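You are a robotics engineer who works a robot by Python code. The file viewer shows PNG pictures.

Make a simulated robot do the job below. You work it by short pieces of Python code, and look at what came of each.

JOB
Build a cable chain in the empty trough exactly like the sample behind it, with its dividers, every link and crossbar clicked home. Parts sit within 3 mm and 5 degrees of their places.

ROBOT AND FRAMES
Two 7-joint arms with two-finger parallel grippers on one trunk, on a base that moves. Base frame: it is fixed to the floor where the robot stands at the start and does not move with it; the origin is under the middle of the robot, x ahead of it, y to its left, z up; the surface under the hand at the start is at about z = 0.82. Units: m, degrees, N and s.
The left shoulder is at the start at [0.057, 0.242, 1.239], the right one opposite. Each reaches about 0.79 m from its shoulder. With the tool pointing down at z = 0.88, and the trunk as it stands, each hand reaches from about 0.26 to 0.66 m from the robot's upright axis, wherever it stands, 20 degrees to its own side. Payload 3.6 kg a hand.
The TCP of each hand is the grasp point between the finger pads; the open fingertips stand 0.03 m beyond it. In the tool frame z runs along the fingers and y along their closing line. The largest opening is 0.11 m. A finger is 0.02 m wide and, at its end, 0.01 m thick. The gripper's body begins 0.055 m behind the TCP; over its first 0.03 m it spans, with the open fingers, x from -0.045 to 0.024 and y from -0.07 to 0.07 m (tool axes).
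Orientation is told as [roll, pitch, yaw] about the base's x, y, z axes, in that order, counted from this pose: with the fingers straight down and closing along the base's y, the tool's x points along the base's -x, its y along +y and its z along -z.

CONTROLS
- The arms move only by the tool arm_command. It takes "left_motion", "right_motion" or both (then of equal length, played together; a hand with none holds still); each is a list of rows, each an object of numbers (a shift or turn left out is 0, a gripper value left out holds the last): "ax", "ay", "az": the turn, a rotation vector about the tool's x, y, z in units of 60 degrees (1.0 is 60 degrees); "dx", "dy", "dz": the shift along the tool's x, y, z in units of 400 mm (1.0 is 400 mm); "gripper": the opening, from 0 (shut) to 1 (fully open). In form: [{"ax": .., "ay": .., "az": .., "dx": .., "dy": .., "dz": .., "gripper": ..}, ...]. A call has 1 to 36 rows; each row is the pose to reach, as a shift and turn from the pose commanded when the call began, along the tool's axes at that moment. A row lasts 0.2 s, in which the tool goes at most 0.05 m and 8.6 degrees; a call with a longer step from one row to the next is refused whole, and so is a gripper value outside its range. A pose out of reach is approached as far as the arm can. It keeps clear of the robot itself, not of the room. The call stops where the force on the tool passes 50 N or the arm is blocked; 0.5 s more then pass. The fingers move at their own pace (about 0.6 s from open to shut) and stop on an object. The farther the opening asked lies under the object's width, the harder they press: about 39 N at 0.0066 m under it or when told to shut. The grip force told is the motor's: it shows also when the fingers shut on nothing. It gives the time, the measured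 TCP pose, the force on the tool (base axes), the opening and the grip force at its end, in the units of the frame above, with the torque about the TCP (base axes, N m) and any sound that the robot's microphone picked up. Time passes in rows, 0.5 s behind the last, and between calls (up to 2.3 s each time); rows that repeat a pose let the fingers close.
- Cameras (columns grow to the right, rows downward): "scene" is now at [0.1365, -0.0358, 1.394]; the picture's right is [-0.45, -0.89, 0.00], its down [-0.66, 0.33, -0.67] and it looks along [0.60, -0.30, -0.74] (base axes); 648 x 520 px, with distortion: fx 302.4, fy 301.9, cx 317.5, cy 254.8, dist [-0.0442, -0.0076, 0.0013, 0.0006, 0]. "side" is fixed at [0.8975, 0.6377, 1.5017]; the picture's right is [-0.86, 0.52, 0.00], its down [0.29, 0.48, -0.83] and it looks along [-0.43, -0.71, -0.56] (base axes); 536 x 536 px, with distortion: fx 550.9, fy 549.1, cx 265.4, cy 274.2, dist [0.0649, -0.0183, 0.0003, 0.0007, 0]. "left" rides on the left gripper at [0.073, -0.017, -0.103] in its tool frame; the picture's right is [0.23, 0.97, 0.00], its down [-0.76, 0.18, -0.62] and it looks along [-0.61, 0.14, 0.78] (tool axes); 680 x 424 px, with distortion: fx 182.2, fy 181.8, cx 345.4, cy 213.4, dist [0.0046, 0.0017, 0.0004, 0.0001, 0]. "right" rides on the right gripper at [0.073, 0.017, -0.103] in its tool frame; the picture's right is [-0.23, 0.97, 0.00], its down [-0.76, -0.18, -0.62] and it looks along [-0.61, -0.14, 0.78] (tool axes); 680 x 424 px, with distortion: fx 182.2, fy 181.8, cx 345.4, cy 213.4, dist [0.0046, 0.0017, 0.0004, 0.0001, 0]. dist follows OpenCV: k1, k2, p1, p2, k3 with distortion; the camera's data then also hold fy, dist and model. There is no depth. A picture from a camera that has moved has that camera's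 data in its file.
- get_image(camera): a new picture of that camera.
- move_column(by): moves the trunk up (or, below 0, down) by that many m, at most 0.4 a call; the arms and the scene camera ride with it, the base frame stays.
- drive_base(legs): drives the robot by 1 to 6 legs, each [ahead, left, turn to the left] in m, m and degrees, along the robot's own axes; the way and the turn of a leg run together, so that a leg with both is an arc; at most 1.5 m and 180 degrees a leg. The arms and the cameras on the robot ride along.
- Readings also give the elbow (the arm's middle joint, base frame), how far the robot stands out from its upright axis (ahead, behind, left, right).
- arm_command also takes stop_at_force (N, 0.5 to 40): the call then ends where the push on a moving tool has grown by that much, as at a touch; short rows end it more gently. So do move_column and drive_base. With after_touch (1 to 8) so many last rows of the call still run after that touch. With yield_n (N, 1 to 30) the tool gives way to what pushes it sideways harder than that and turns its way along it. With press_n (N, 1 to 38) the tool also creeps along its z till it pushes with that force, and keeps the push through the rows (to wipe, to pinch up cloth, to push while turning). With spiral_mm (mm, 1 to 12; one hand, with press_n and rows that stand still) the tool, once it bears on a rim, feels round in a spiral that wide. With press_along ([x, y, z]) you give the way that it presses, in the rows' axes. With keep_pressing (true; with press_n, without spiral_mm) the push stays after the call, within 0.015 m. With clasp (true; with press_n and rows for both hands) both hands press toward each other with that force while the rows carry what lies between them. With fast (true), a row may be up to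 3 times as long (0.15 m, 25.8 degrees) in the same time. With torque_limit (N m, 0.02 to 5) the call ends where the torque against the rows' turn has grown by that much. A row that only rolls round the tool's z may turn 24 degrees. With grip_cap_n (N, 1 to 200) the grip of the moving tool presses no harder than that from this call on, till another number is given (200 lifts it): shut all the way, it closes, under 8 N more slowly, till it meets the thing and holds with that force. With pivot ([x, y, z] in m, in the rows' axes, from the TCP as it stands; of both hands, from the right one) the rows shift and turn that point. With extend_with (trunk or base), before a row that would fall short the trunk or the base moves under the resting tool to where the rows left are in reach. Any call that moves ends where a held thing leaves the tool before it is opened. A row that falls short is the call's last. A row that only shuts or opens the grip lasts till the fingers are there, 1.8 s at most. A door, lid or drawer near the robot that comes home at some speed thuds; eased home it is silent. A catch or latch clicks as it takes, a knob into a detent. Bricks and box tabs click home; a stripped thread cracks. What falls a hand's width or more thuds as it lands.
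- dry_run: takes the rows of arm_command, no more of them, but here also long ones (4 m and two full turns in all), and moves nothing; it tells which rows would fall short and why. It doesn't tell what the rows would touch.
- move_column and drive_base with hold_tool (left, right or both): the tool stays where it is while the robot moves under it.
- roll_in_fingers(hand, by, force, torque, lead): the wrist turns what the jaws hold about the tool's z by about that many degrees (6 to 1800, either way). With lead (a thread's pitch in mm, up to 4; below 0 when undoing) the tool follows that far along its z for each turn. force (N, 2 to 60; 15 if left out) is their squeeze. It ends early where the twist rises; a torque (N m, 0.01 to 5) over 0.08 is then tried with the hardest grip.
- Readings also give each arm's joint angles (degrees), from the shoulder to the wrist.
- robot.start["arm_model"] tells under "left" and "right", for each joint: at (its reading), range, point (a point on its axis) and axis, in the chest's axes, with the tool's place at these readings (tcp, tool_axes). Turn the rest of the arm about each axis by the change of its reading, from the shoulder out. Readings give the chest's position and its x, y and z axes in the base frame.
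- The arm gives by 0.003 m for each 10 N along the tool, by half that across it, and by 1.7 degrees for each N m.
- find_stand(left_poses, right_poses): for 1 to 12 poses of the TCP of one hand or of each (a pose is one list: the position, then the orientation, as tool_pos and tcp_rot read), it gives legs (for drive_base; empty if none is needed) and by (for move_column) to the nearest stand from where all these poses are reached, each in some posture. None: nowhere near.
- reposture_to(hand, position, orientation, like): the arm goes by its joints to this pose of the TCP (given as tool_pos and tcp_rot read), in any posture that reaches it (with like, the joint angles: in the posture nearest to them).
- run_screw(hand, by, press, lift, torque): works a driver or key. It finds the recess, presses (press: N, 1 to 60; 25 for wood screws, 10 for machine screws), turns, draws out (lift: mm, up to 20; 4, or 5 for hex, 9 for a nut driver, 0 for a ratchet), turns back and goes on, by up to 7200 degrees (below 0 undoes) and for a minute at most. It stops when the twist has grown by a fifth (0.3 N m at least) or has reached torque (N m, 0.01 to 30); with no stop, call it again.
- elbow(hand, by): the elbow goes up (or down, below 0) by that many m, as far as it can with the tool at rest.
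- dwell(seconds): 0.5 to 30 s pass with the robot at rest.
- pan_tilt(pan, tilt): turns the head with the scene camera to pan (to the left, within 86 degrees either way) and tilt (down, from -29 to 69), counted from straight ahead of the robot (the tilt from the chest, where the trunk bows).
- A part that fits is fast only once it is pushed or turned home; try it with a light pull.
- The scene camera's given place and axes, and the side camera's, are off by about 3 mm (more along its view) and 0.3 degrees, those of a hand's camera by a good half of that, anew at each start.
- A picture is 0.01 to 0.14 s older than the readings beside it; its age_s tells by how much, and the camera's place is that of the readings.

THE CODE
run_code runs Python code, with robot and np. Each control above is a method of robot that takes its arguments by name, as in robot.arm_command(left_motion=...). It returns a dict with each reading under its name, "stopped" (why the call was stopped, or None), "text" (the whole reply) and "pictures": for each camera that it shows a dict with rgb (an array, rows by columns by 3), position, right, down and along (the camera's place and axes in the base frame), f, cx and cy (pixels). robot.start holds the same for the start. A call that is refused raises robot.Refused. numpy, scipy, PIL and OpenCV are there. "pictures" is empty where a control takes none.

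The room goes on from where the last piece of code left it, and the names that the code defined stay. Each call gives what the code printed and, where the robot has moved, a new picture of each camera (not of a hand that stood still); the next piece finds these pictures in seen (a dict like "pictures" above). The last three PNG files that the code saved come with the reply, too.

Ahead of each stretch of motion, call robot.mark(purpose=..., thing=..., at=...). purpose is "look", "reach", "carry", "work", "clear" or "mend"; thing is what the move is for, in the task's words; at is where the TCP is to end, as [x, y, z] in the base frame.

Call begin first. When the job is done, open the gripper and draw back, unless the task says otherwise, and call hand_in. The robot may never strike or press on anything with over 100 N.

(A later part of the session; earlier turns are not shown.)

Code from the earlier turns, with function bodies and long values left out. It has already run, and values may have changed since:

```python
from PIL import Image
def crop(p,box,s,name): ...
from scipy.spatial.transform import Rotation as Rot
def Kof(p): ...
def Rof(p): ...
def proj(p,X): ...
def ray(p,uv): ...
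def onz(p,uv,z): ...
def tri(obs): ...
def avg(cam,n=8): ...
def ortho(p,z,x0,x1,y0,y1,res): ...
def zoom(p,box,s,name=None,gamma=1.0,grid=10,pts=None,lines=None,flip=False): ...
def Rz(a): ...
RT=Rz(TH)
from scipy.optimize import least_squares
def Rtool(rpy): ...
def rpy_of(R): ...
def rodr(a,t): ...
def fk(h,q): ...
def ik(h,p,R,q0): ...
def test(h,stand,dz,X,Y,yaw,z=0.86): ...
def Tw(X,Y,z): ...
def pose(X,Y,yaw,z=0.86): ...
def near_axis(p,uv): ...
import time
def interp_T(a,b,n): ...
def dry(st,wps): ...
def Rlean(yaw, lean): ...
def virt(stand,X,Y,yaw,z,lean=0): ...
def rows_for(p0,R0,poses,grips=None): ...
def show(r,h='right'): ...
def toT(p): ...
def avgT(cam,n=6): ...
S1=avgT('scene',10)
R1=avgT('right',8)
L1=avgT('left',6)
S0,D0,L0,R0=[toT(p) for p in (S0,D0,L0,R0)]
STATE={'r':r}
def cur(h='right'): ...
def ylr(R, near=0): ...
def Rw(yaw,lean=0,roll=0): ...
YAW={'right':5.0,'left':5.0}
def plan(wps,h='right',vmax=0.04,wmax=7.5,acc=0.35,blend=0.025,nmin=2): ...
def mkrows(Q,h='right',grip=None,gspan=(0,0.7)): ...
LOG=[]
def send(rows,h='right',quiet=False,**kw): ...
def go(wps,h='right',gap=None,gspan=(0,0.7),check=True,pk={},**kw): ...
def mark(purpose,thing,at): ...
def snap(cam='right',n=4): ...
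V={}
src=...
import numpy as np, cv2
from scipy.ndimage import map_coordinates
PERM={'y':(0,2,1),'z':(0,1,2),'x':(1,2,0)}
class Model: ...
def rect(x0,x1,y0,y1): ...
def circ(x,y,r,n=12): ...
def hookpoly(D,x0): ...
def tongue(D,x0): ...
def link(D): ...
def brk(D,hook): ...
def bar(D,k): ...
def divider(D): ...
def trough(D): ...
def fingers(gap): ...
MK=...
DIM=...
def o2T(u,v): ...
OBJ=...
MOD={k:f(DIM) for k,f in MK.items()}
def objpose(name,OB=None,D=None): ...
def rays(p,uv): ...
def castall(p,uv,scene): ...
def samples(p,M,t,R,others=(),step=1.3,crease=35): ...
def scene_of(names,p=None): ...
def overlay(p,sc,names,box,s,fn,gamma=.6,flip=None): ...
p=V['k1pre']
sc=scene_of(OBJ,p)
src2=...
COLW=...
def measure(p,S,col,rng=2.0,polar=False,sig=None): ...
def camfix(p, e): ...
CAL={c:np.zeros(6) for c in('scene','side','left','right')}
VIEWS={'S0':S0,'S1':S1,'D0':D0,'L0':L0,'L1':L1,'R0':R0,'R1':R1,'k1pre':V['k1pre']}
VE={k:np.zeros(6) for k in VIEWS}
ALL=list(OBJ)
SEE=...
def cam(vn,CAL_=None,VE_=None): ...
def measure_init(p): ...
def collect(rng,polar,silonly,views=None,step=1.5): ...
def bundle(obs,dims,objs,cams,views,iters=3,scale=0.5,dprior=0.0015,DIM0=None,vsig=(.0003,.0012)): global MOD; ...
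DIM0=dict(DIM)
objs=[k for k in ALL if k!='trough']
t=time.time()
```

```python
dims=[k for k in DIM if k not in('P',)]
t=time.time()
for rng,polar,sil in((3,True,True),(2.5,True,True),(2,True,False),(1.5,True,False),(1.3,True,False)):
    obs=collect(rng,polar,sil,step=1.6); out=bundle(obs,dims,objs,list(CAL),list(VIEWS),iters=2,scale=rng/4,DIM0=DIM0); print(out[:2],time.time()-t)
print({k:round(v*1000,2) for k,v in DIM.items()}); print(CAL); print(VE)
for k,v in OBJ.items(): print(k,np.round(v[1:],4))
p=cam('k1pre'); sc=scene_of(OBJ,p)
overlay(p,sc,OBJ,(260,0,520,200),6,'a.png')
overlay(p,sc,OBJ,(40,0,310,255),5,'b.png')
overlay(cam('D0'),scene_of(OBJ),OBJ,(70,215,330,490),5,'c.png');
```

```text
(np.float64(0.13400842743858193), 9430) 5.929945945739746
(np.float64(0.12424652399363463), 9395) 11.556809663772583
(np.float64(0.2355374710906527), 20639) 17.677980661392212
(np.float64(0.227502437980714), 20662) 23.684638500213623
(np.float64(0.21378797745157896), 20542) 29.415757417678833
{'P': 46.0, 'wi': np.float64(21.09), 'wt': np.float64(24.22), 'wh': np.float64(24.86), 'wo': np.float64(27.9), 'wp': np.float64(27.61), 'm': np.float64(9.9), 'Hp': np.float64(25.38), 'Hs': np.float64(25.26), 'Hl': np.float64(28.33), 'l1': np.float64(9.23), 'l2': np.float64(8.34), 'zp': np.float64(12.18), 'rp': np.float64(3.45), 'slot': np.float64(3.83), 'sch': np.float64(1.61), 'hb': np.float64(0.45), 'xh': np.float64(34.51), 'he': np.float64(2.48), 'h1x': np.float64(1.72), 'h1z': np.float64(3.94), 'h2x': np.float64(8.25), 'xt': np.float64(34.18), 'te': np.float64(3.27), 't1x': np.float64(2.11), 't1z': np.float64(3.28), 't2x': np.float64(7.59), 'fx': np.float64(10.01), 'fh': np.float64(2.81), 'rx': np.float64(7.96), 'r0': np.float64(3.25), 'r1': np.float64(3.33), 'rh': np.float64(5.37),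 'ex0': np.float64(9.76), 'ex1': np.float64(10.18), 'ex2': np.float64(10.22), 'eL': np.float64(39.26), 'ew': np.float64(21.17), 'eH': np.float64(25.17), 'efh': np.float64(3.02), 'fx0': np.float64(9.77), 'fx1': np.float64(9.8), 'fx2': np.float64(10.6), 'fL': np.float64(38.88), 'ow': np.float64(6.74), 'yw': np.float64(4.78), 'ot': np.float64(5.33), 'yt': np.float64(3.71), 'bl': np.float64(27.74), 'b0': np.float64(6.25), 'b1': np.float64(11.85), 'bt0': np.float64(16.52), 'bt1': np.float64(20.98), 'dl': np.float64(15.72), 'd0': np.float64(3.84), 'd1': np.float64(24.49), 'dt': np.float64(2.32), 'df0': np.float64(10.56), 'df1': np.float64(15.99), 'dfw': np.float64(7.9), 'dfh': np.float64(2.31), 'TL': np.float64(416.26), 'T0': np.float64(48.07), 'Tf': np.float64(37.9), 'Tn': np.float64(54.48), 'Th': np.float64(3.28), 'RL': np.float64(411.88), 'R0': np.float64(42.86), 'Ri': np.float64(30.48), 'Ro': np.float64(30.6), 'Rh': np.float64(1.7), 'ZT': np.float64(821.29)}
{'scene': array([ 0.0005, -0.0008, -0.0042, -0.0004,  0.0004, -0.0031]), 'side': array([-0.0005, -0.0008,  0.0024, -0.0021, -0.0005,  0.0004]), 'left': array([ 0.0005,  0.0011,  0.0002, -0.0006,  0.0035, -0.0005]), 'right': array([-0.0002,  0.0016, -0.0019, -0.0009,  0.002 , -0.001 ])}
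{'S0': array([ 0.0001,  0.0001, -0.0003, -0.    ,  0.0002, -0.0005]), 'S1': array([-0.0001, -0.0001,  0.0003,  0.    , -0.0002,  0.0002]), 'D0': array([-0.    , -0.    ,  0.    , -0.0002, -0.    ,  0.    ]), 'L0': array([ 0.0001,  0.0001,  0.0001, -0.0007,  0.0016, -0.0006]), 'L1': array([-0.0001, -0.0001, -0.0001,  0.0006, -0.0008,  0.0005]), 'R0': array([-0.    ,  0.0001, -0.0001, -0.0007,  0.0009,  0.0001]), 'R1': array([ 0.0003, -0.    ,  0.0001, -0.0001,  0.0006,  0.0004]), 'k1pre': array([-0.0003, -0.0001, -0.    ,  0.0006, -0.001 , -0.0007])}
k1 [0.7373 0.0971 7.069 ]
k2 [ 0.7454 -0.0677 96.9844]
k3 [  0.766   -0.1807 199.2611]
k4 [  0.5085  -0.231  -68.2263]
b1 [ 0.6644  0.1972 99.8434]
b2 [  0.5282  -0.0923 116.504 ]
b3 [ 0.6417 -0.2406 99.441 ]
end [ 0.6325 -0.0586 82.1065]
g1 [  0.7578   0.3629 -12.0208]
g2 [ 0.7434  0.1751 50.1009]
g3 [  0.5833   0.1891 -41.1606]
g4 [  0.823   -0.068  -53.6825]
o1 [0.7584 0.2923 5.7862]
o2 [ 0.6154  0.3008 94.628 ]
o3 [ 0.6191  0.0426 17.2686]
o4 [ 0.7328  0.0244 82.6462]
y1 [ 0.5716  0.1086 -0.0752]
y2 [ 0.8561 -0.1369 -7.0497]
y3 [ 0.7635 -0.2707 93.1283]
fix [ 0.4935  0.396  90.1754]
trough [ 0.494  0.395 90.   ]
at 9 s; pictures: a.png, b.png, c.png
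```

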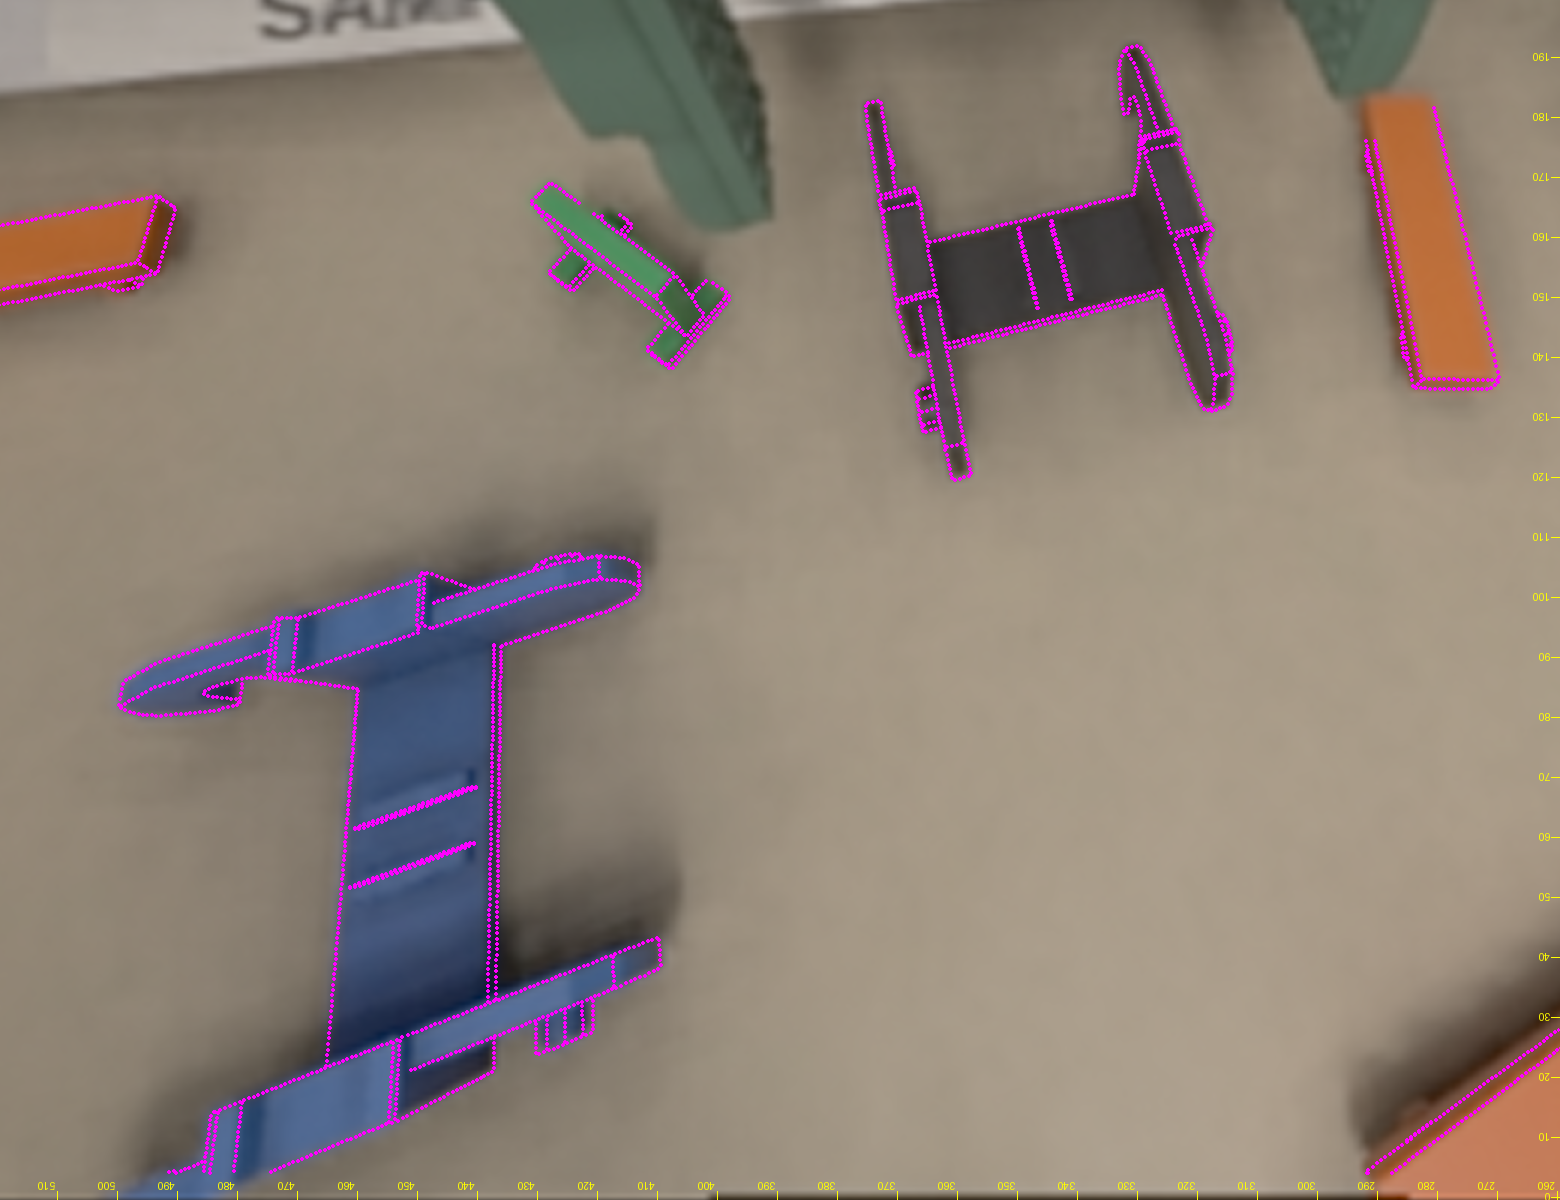

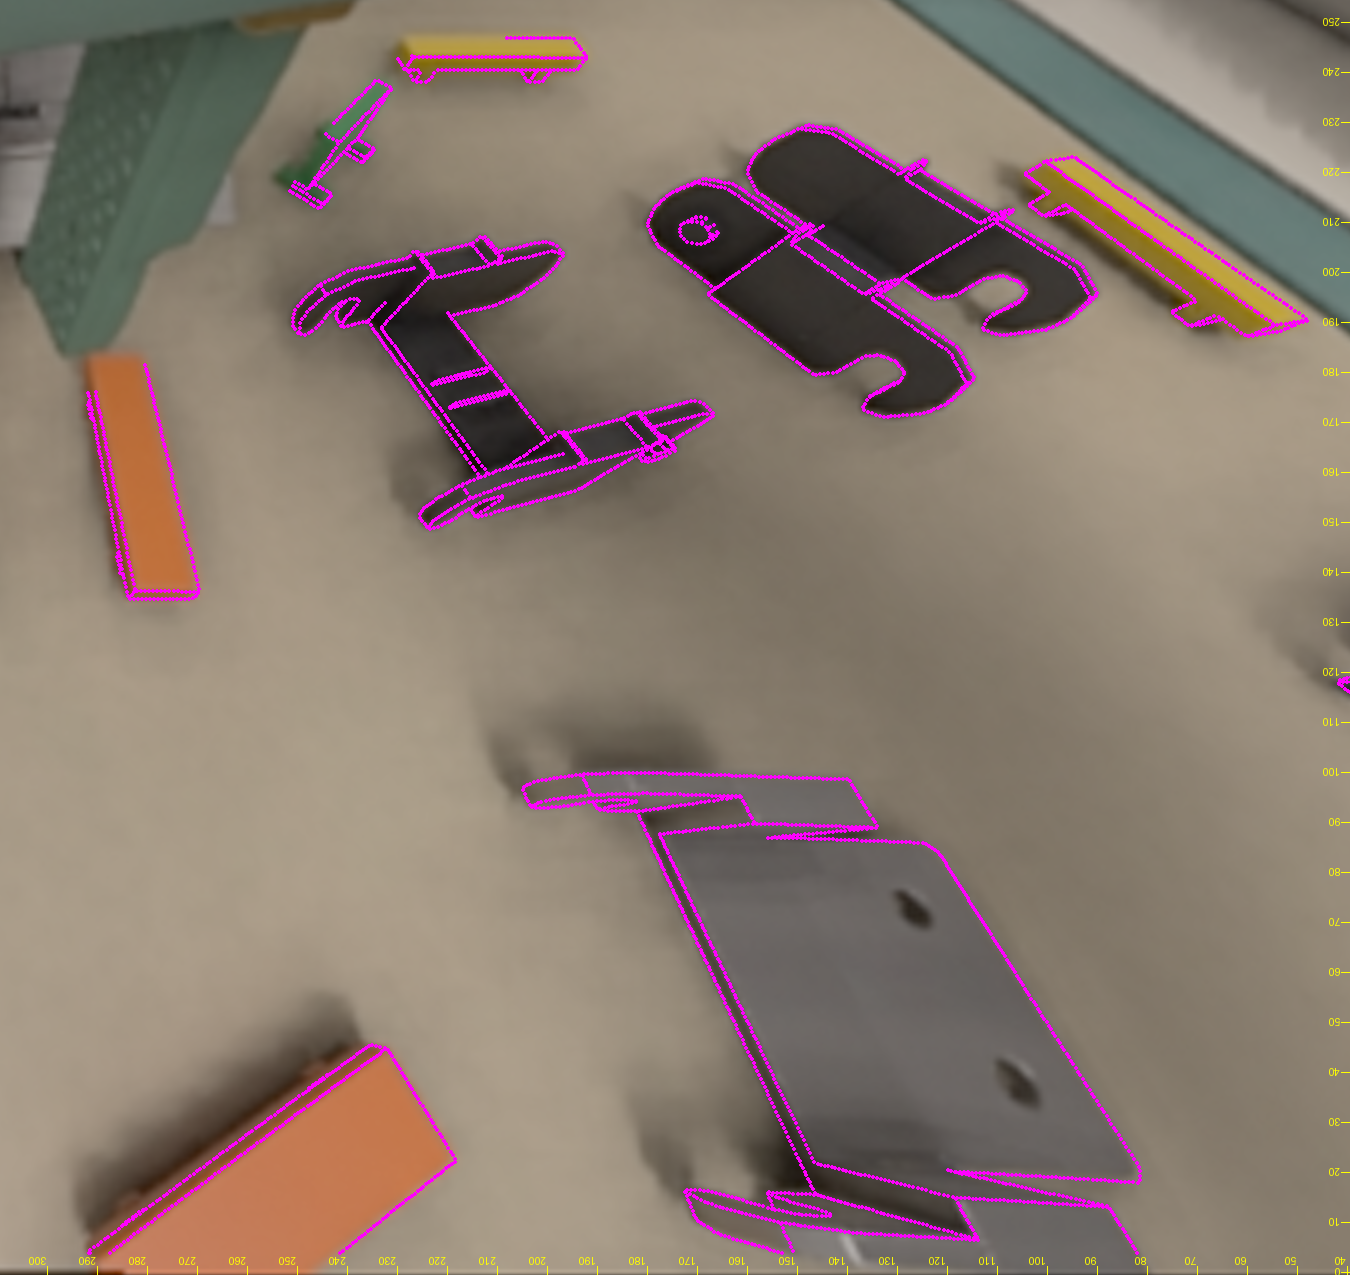

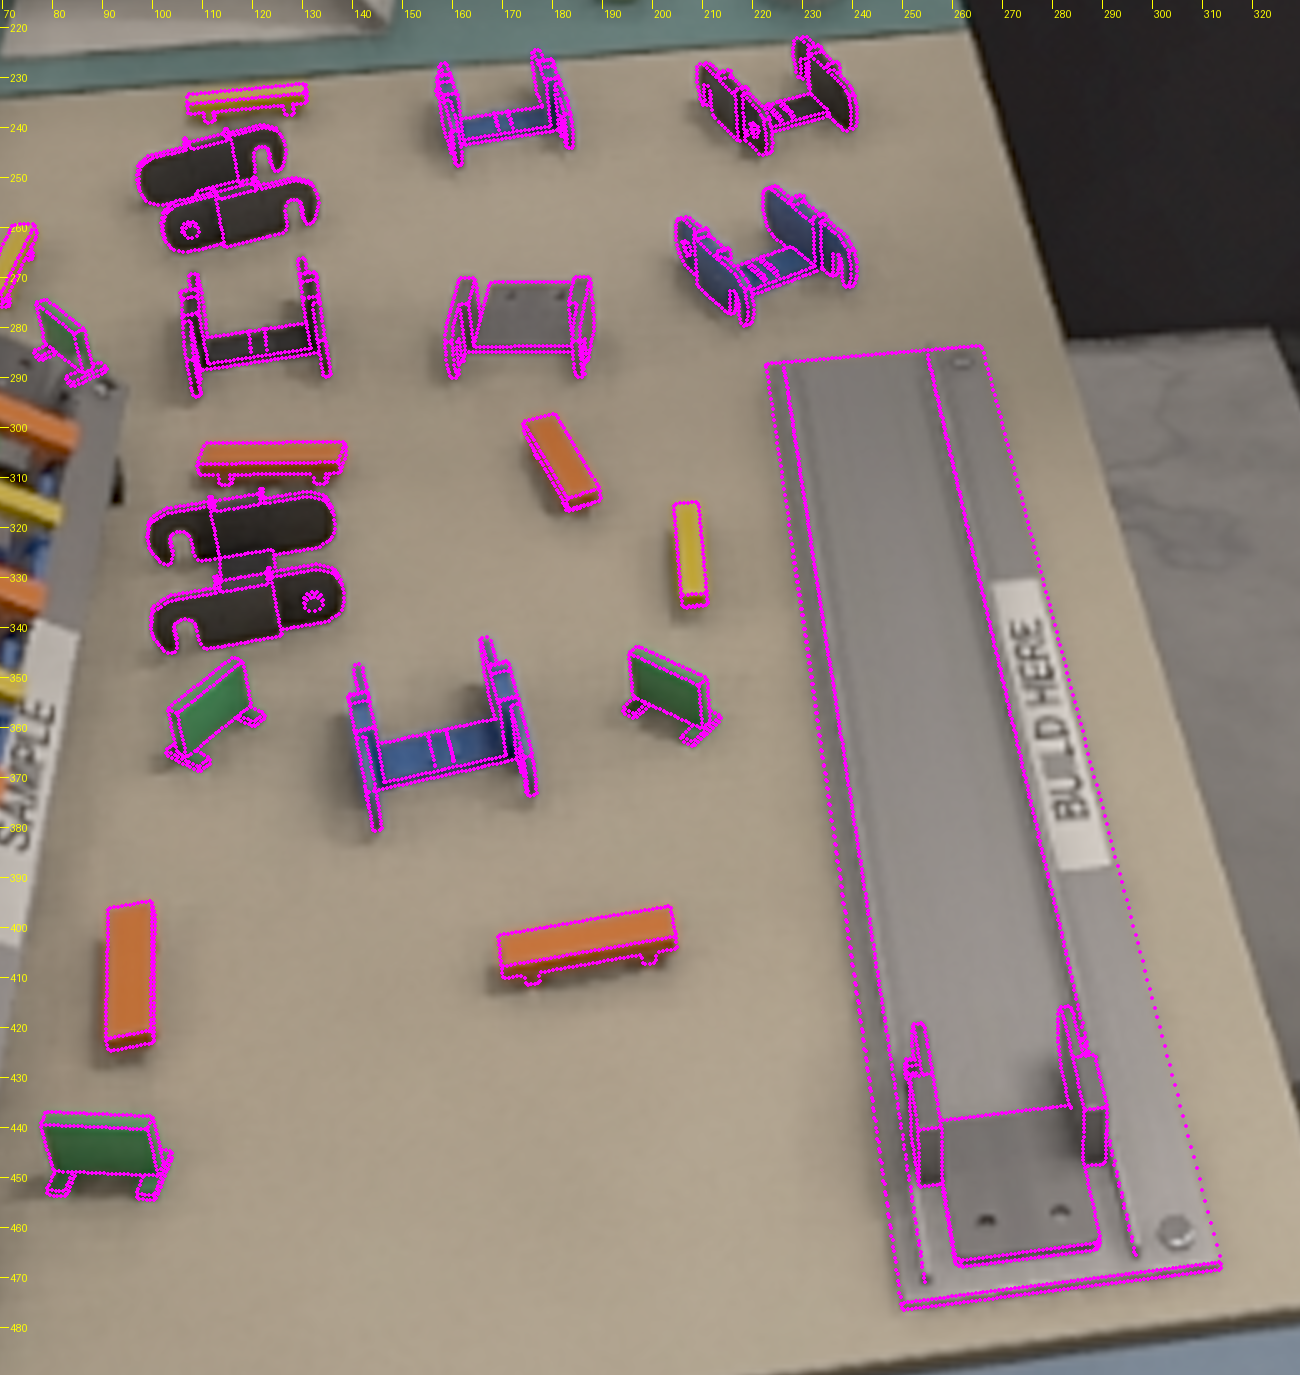

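```python
DIM.update(r0=.0028,r1=.0048,rh=.0045,rx=.008,l1=.0083,l2=.0068,Ri=.0292,Ro=.0312,Rh=.005); MOD={k:f(DIM) for k,f in MK.items()}
def toolpts(p,P): return np.array(P)@p['Rt'].T+p['tcp']
def fingerlines(p):
    g=p['gap']/2; L=[]
    for s in(1,-1):
        L.append(proj(p,toolpts(p,[(.01,s*g,-.02),(.01,s*g,.03),(-.01,s*g,.03),(-.01,s*g,-.02)])))
    return L
p=cam('k1pre'); zoom(p,(270,150,440,235),9,'a.png',.5,lines=fingerlines(p),flip=True)
p=cam('R1'); p['gap']=.1099; zoom(p,(240,145,470,245),7,'b.png',.5,lines=fingerlines(p),flip=True)
for vn in('R0','R1','k1pre'):
    q=VIEWS[vn]; print(q['Rt'].T@(q['position']-q['tcp']),Rof(q)@q['Rt'])
```

```text
[ 0.0703  0.0178 -0.1051] [[-0.2267  0.974  -0.0012]
 [-0.7614 -0.178  -0.6234]
 [-0.6074 -0.1404  0.7819]]
[ 0.0722  0.0172 -0.1049] [[-0.2254  0.9743  0.0005]
 [-0.7617 -0.1759 -0.6236]
 [-0.6074 -0.1409  0.7818]]
[ 0.0704  0.0191 -0.1048] [[-0.2263  0.974  -0.0005]
 [-0.7611 -0.1772 -0.624 ]
 [-0.6079 -0.1409  0.7815]]
at 9 s; pictures: a.png, b.png
```

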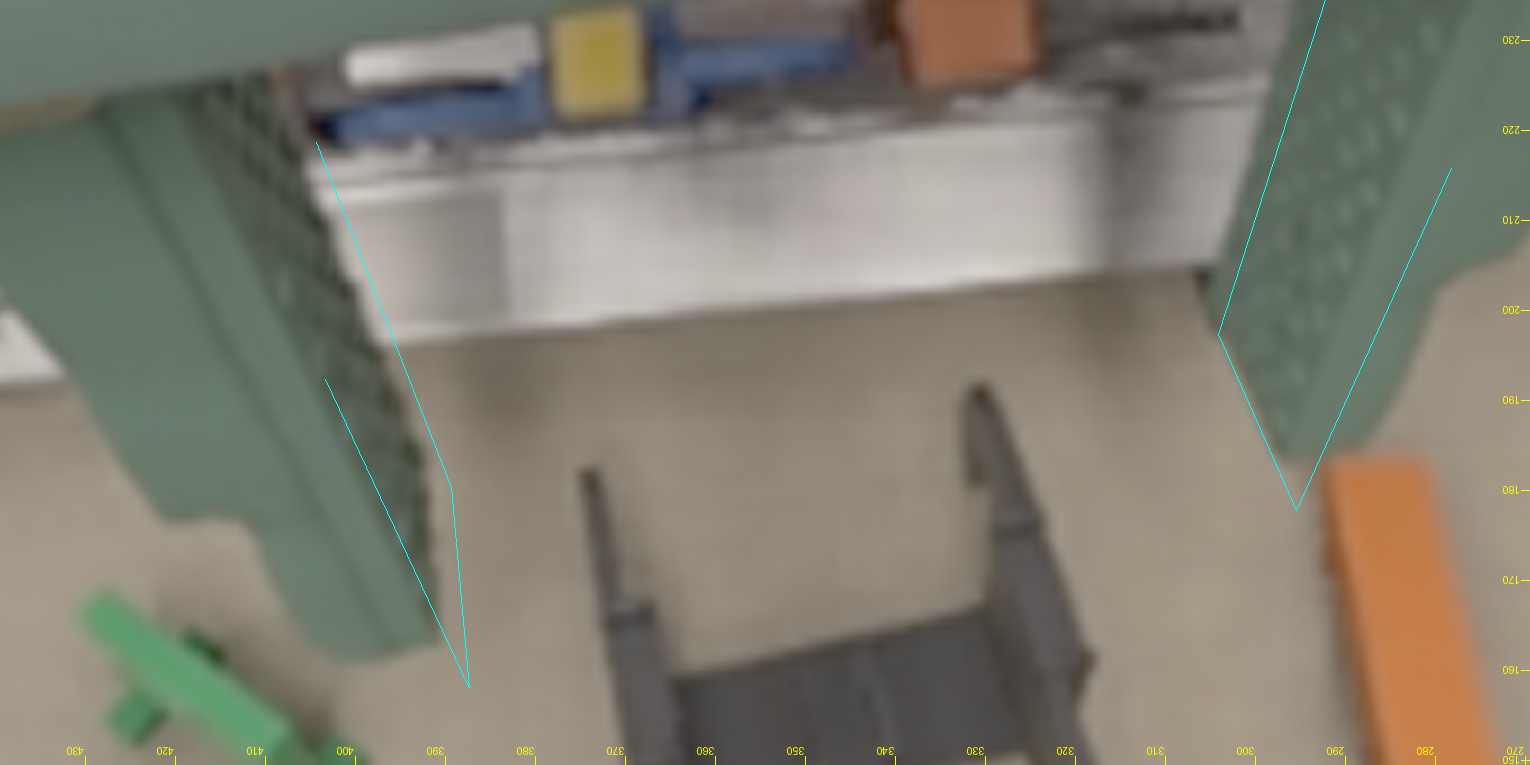

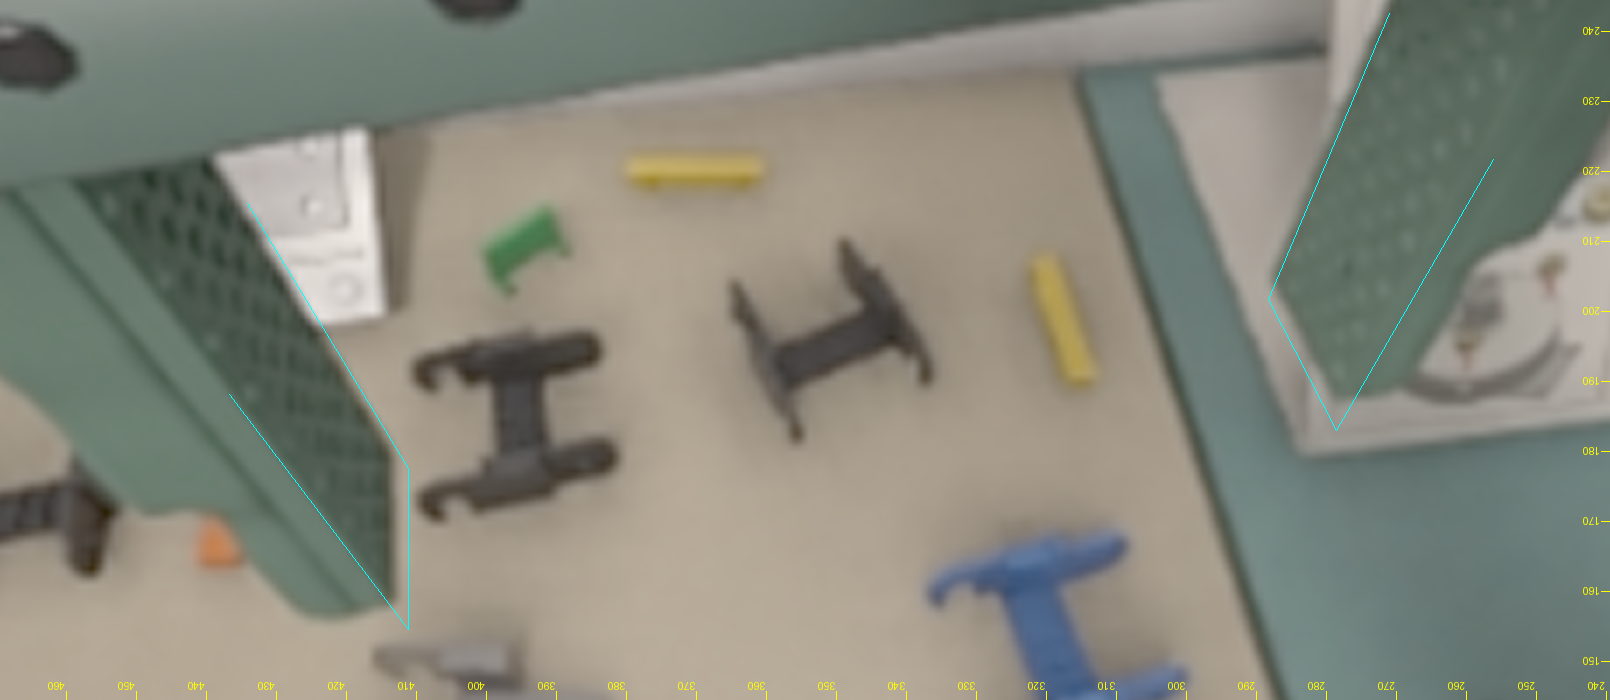

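```python
r=STATE['r']; print(r['text'])
def camtool(p,r,h='right'):
    R=Rtool(r[h+'_tcp_rot']); return R.T@(p['position']-np.array(r[h+'_tool_pos']))
if 'right' in r['pictures']: print('call',camtool(r['pictures']['right'],r),r['pictures']['right']['position'])
for i in range(3):
    g=robot.get_image(camera='right')['pictures']['right']; print(camtool(g,r),g['position'],g['along'],g['age_s'])
print(seen['right']['position'] if 'right' in seen else None)
print('start',camtool(robot.start['pictures']['right'],robot.start),camtool(robot.start['pictures']['left'],robot.start,'left'))
print(RT@R0['position'],robot.start['pictures']['right']['position'])
pp,RR,_=fk('right',r['right_joint angles']); C=np.array(r['chest axes']).T; print(C@pp+r['chest position'],r['right_tool_pos'])
```

```text
clock: 8.8
left_tool_pos: [0.8426, 0.3505, 1.1214]
left_tcp_rot: [0.0, 0.1, -17.5]
left_contact_force: [0.4, 0.3, -0.4]
left_ft_torque: [0.02, 0.0, -0.01]
left_finger_gap: 0.1101
left_finger_force: 0.1
left_joint angles: [105.9, 60.4, -77.5, 92.7, -138.9, 139.7, 159.8]
left_elbow: [0.6425, 0.5454, 1.2176]
right_tool_pos: [0.7103, -0.1954, 0.9249]
right_tcp_rot: [-0.1, 0.0, -16.7]
right_contact_force: [0.0, 0.2, -0.1]
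right_ft_torque: [-0.04, 0.03, 0.02]
right_finger_gap: 0.0761
right_finger_force: 0.0
right_joint angles: [68.9, 31.4, -58.8, 89.6, 110.7, -129.6, 94.1]
right_elbow: [0.4481, -0.3154, 1.0624]
right joints allow a turn about the tool's z of: [80.0, -280.0]
trunk travel left (down, up): [-0.304, 0.459]
robot x, y, heading: [0.2539, 0.1461, -17.6]
stands out: [0.59, 0.32, 0.568, 0.461]
chest position: [0.311, 0.1285, 1.1908]
chest axes: [[0.9428, -0.2976, -0.1499], [0.301, 0.9536, -0.0001], [0.143, -0.045, 0.9887]]
head pan, tilt: [-15.0, 50.1]
[ 0.0704  0.0191 -0.1048] [ 0.6484 -0.1567  1.0297] [ 0.5413 -0.3109 -0.7812] 0.048
[ 0.0704  0.0191 -0.1048] [ 0.6484 -0.1567  1.0297] [ 0.5413 -0.3109 -0.7812] 0.048
[ 0.0704  0.0191 -0.1048] [ 0.6484 -0.1567  1.0297] [ 0.5413 -0.3109 -0.7812] 0.048
[ 0.6484 -0.1567  1.0297]
start [ 0.0703  0.0178 -0.1051] [ 0.0735 -0.0172 -0.103 ]
[ 0.2885 -0.4244  1.2805] [ 0.2885 -0.4244  1.2805]
[ 0.7048 -0.1947  0.9282] [0.7103, -0.1954, 0.9249]
at 9 s; pictures: none, as the robot has not moved
```

```python
zoom(VIEWS['k1pre'],(380,152,425,200),22,'a.png',.45,grid=5)
zoom(VIEWS['k1pre'],(275,175,320,220),22,'b.png',.45,grid=5)
a=zoom(VIEWS['R0'],(402,148,442,196),18,None,.45,grid=5); b=zoom(VIEWS['R1'],(255,178,295,226),18,None,.45,grid=5)
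c=Image.new('RGB',(1440,864)); c.paste(a,(0,0)); c.paste(b,(720,0)); c.save('c.png')
```

```text
at 9 s; pictures: a.png, b.png, c.png
```

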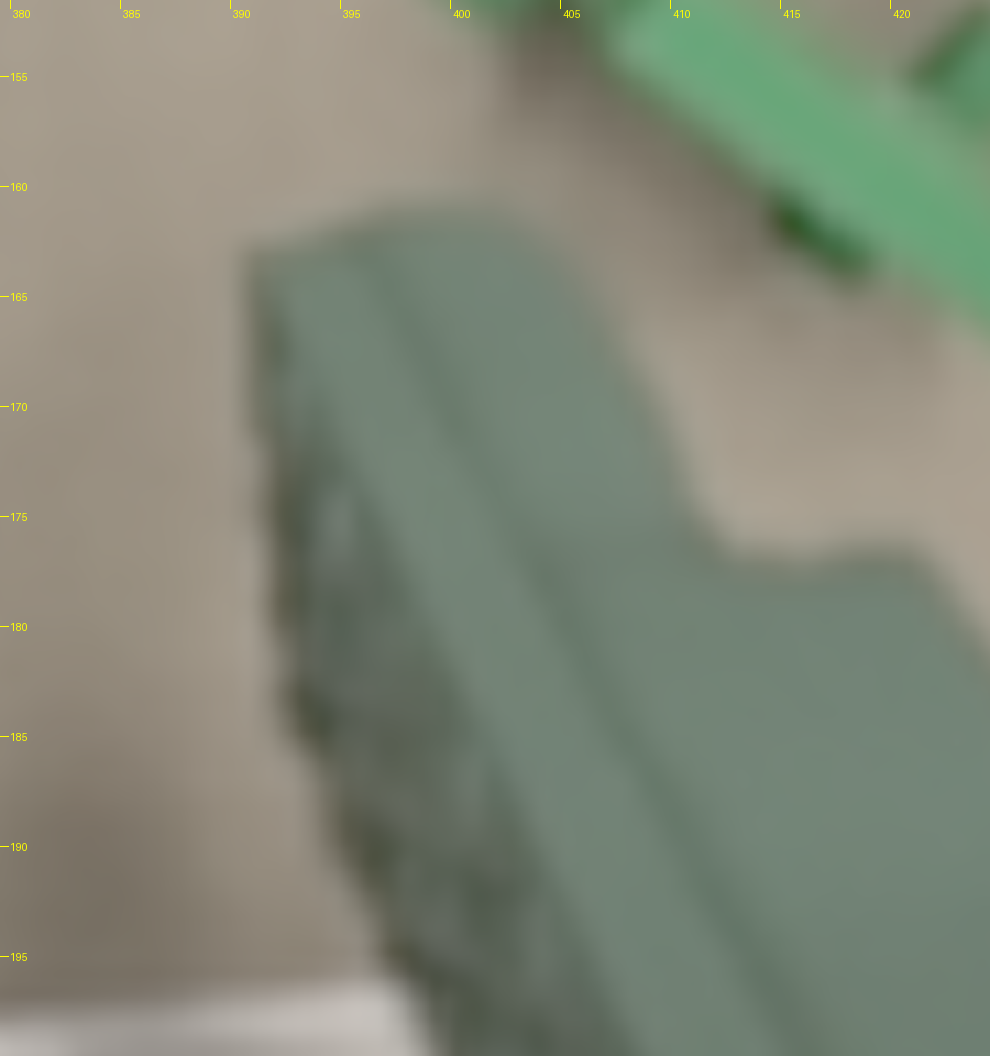

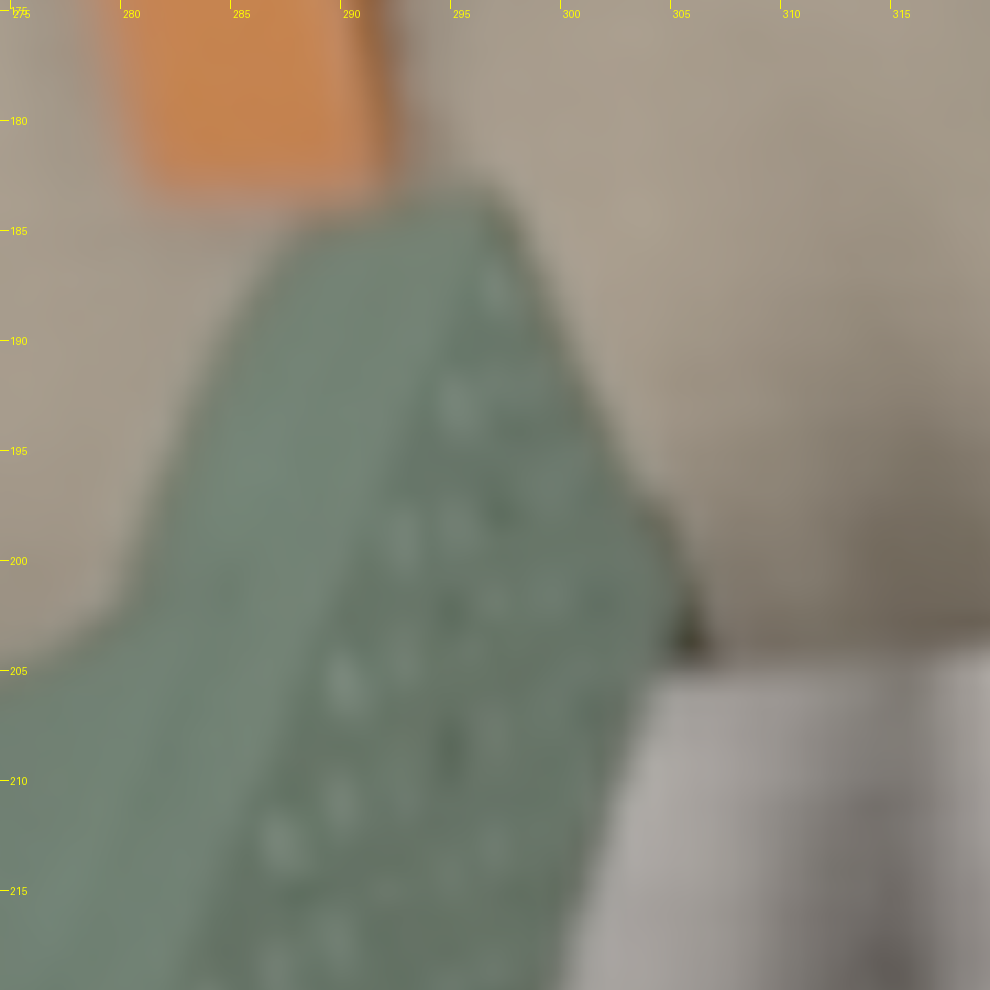

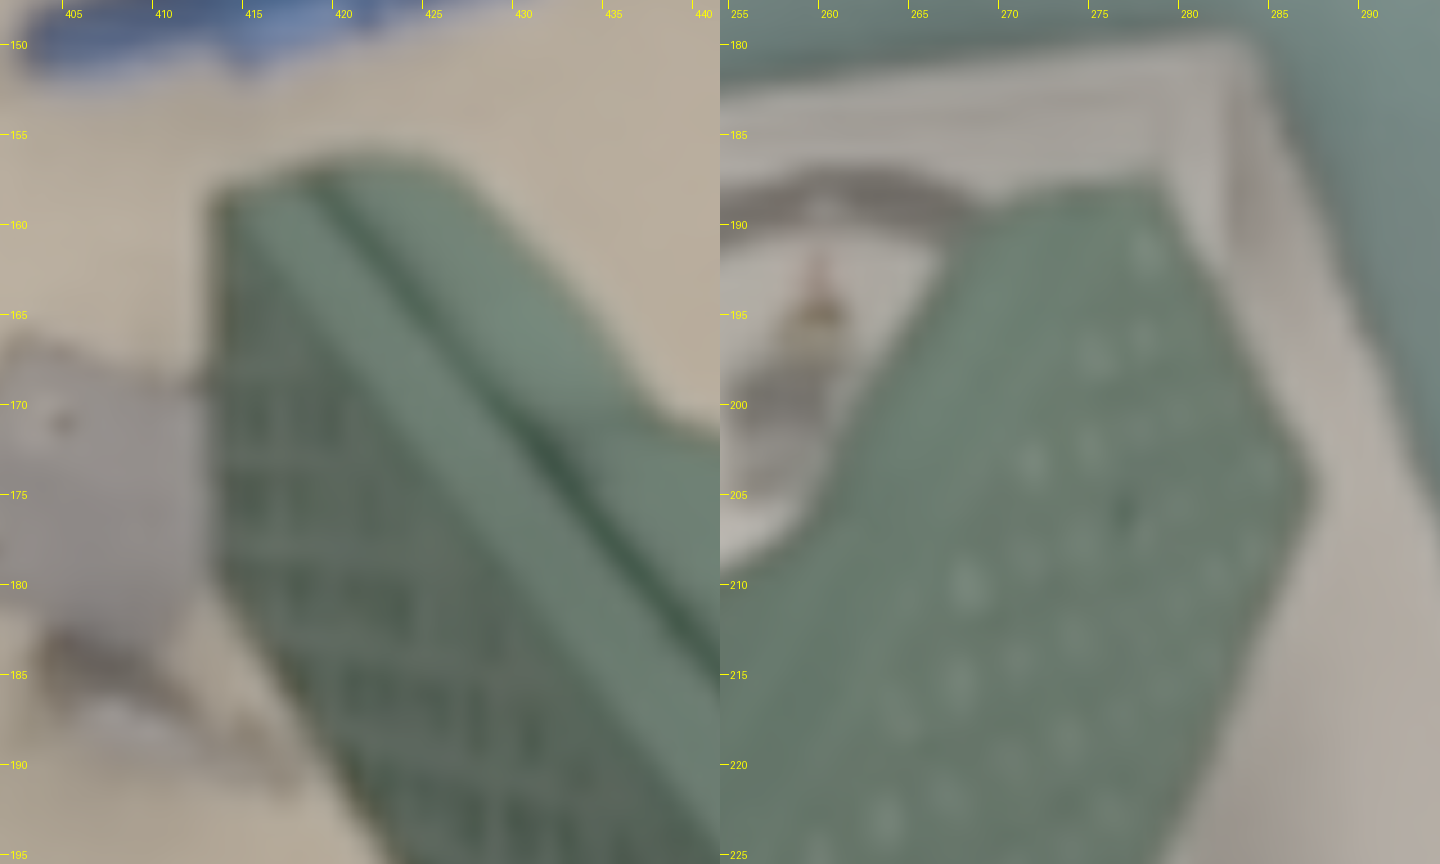

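```python
fo=[(.0761,1,1,(390.7,162.8)),(.0761,1,-1,(392.2,183.5)),(.0761,-1,1,(297.2,183.0)),(.0761,-1,-1,(305.7,201)),
    (.1099,1,1,(413.1,158.2)),(.1099,1,-1,(413.4,179.8)),(.1099,-1,1,(279.0,187.2)),(.1099,-1,-1,(287.9,204.6))]
pc=cam('R1'); Rct=Rof(pc)@pc['Rt']; print(Rct)
def toolcam(c,Rct=Rct):
    q={k:pc[k] for k in('f','fy','cx','cy','dist')}; q['position']=np.array(c); q['right'],q['down'],q['along']=Rct; return q
def f(x):
    q=toolcam(x[:3]); return np.concatenate([proj(q,np.array([sx*x[3],s*(g/2+x[4]),.03]))-uv for g,s,sx,uv in fo])
o=least_squares(f,[.073,.017,-.103,.01,0]); print(o.x*1000,np.round(o.fun,2))
for vn in('R0','R1','k1pre'):
    q=cam(vn); print(vn,1000*q['Rt'].T@(q['position']-q['tcp']))
```

```text
[[-0.2234  0.9747 -0.0011]
 [-0.7612 -0.1752 -0.6244]
 [-0.6088 -0.1386  0.7811]]
[  73.3887   16.9687 -104.4691    9.3621    0.4281] [ 0.09  0.33  0.19  0.4   0.27 -0.17 -0.2  -0.14  0.14  0.18 -0.24  0.04 -0.3  -0.41  0.01 -0.31]
R0 [  70.169    17.5245 -107.7918]
R1 [  71.9652   17.2821 -107.2737]
k1pre [  70.498    18.5598 -107.3036]
at 9 s; pictures: none, as the robot has not moved
```

```python
CT=o.x[:3].copy()
def cur(h='right'):
    r=STATE['r']
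    if h!='right': return np.array(r[h+'_tool_pos'])@RT, RT.T@Rtool(r[h+'_tcp_rot'])
    if STATE.get('cur_for') is not r:
        q=camfix(toT(robot.get_image(camera='right')['pictures']['right']),CAL['right'])
        R=Rof(q).T@Rct; STATE['cur']=(q['position']-R@CT,R); STATE['cur_for']=r
    return STATE['cur']
def readp(r=None,h='right'):
    r=r or STATE['r']; return np.array(r[h+'_tool_pos'])@RT, RT.T@Rtool(r[h+'_tcp_rot'])
def snap(cam_='right',n=4):
    p=avgT(cam_,n); p=camfix(p,CAL[cam_]); p['tcp'],p['Rt']=cur(); p['gap']=STATE['r']['right_finger_gap']; p['rd']=readp(); measure_init(p); return p
_show=show
def show(r,h='right'):
    _show(r,h)
    if h=='right':
        p,R=cur(); print('   cam-tcp',p,np.round(ylr(R,YAW[h]),2),'minus read (tool axes, mm)',np.round(1000*R.T@(p-readp(r)[0]),1))
def send(rows,h='right',quiet=False,**kw):
    r=robot.arm_command(**{h+'_motion':rows},**kw); STATE['r']=r
    for x in rows:
        if 'gripper' in x: STATE['g'+h]=x['gripper']
    LOG.append((rows,kw,{k:v for k,v in r.items() if k!='pictures'}))
    if not quiet: show(r,h)
    return r
def go(wps,h='right',gap=None,gspan=(0,0.7),check=True,pk={},end_gap=None,**kw):
    Q=plan(wps,h,**pk); rows=mkrows(Q,h,None if gap is None else gap/0.11,gspan)
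    if end_gap is not None:
        rows.append(dict(rows[-1])); rows.append(dict(rows[-1],gripper=end_gap/.11))
    assert len(rows)<=36,len(rows)
    if check:
        tx=robot.dry_run(**{h+'_motion':rows})['text']
        if 'every row' not in tx: print('DRY:',tx); raise RuntimeError('short')
    YAW[h]=Q[-1,3]; r=send(rows,h,**kw); YAW[h]=ylr(cur(h)[1],Q[-1,3])[0]; return r
print(cur()[0],ylr(cur()[1]))
ZT=DIM['ZT']
def grasp_pose(k,dx,h):
    o=OBJ[k]; a=np.radians(o[3]); return np.array([o[1]+dx*np.cos(a),o[2]+dx*np.sin(a),DIM['ZT']+h+.030,o[3]])
g=grasp_pose('k1',.008,.010); print(g)
mark('reach','first black link',g)
go([g+[0,0,.03,0],g],pk=dict(vmax=.025),end_gap=0.0)
V['k1g']=snap(n=5); zoom(V['k1g'],(270,110,440,250),9,'a.png',.5,flip=True);
```

```text
[0.7333 0.0978 0.9278] [ 6.0805  0.0229 -0.0895]
[0.7452 0.0981 0.8613 7.069 ]
t 12.1 T [0.7416 0.0955 0.8595] rpyT [ 0.2  -0.1   7.14] F [0.1843 0.0776 0.3   ] M [ 0.0063 -0.0407  0.01  ] gap 0.0554 gf 38.9 stop None
   >> right joints allow a turn about the tool's z of: [90.0, -250.0]
   cam-tcp [0.7433 0.0964 0.863 ] [7.24 0.21 0.07] minus read (tool axes, mm) [-1.8  0.6 -3.5]
at 12 s; pictures: scene, right, side, a.png
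```

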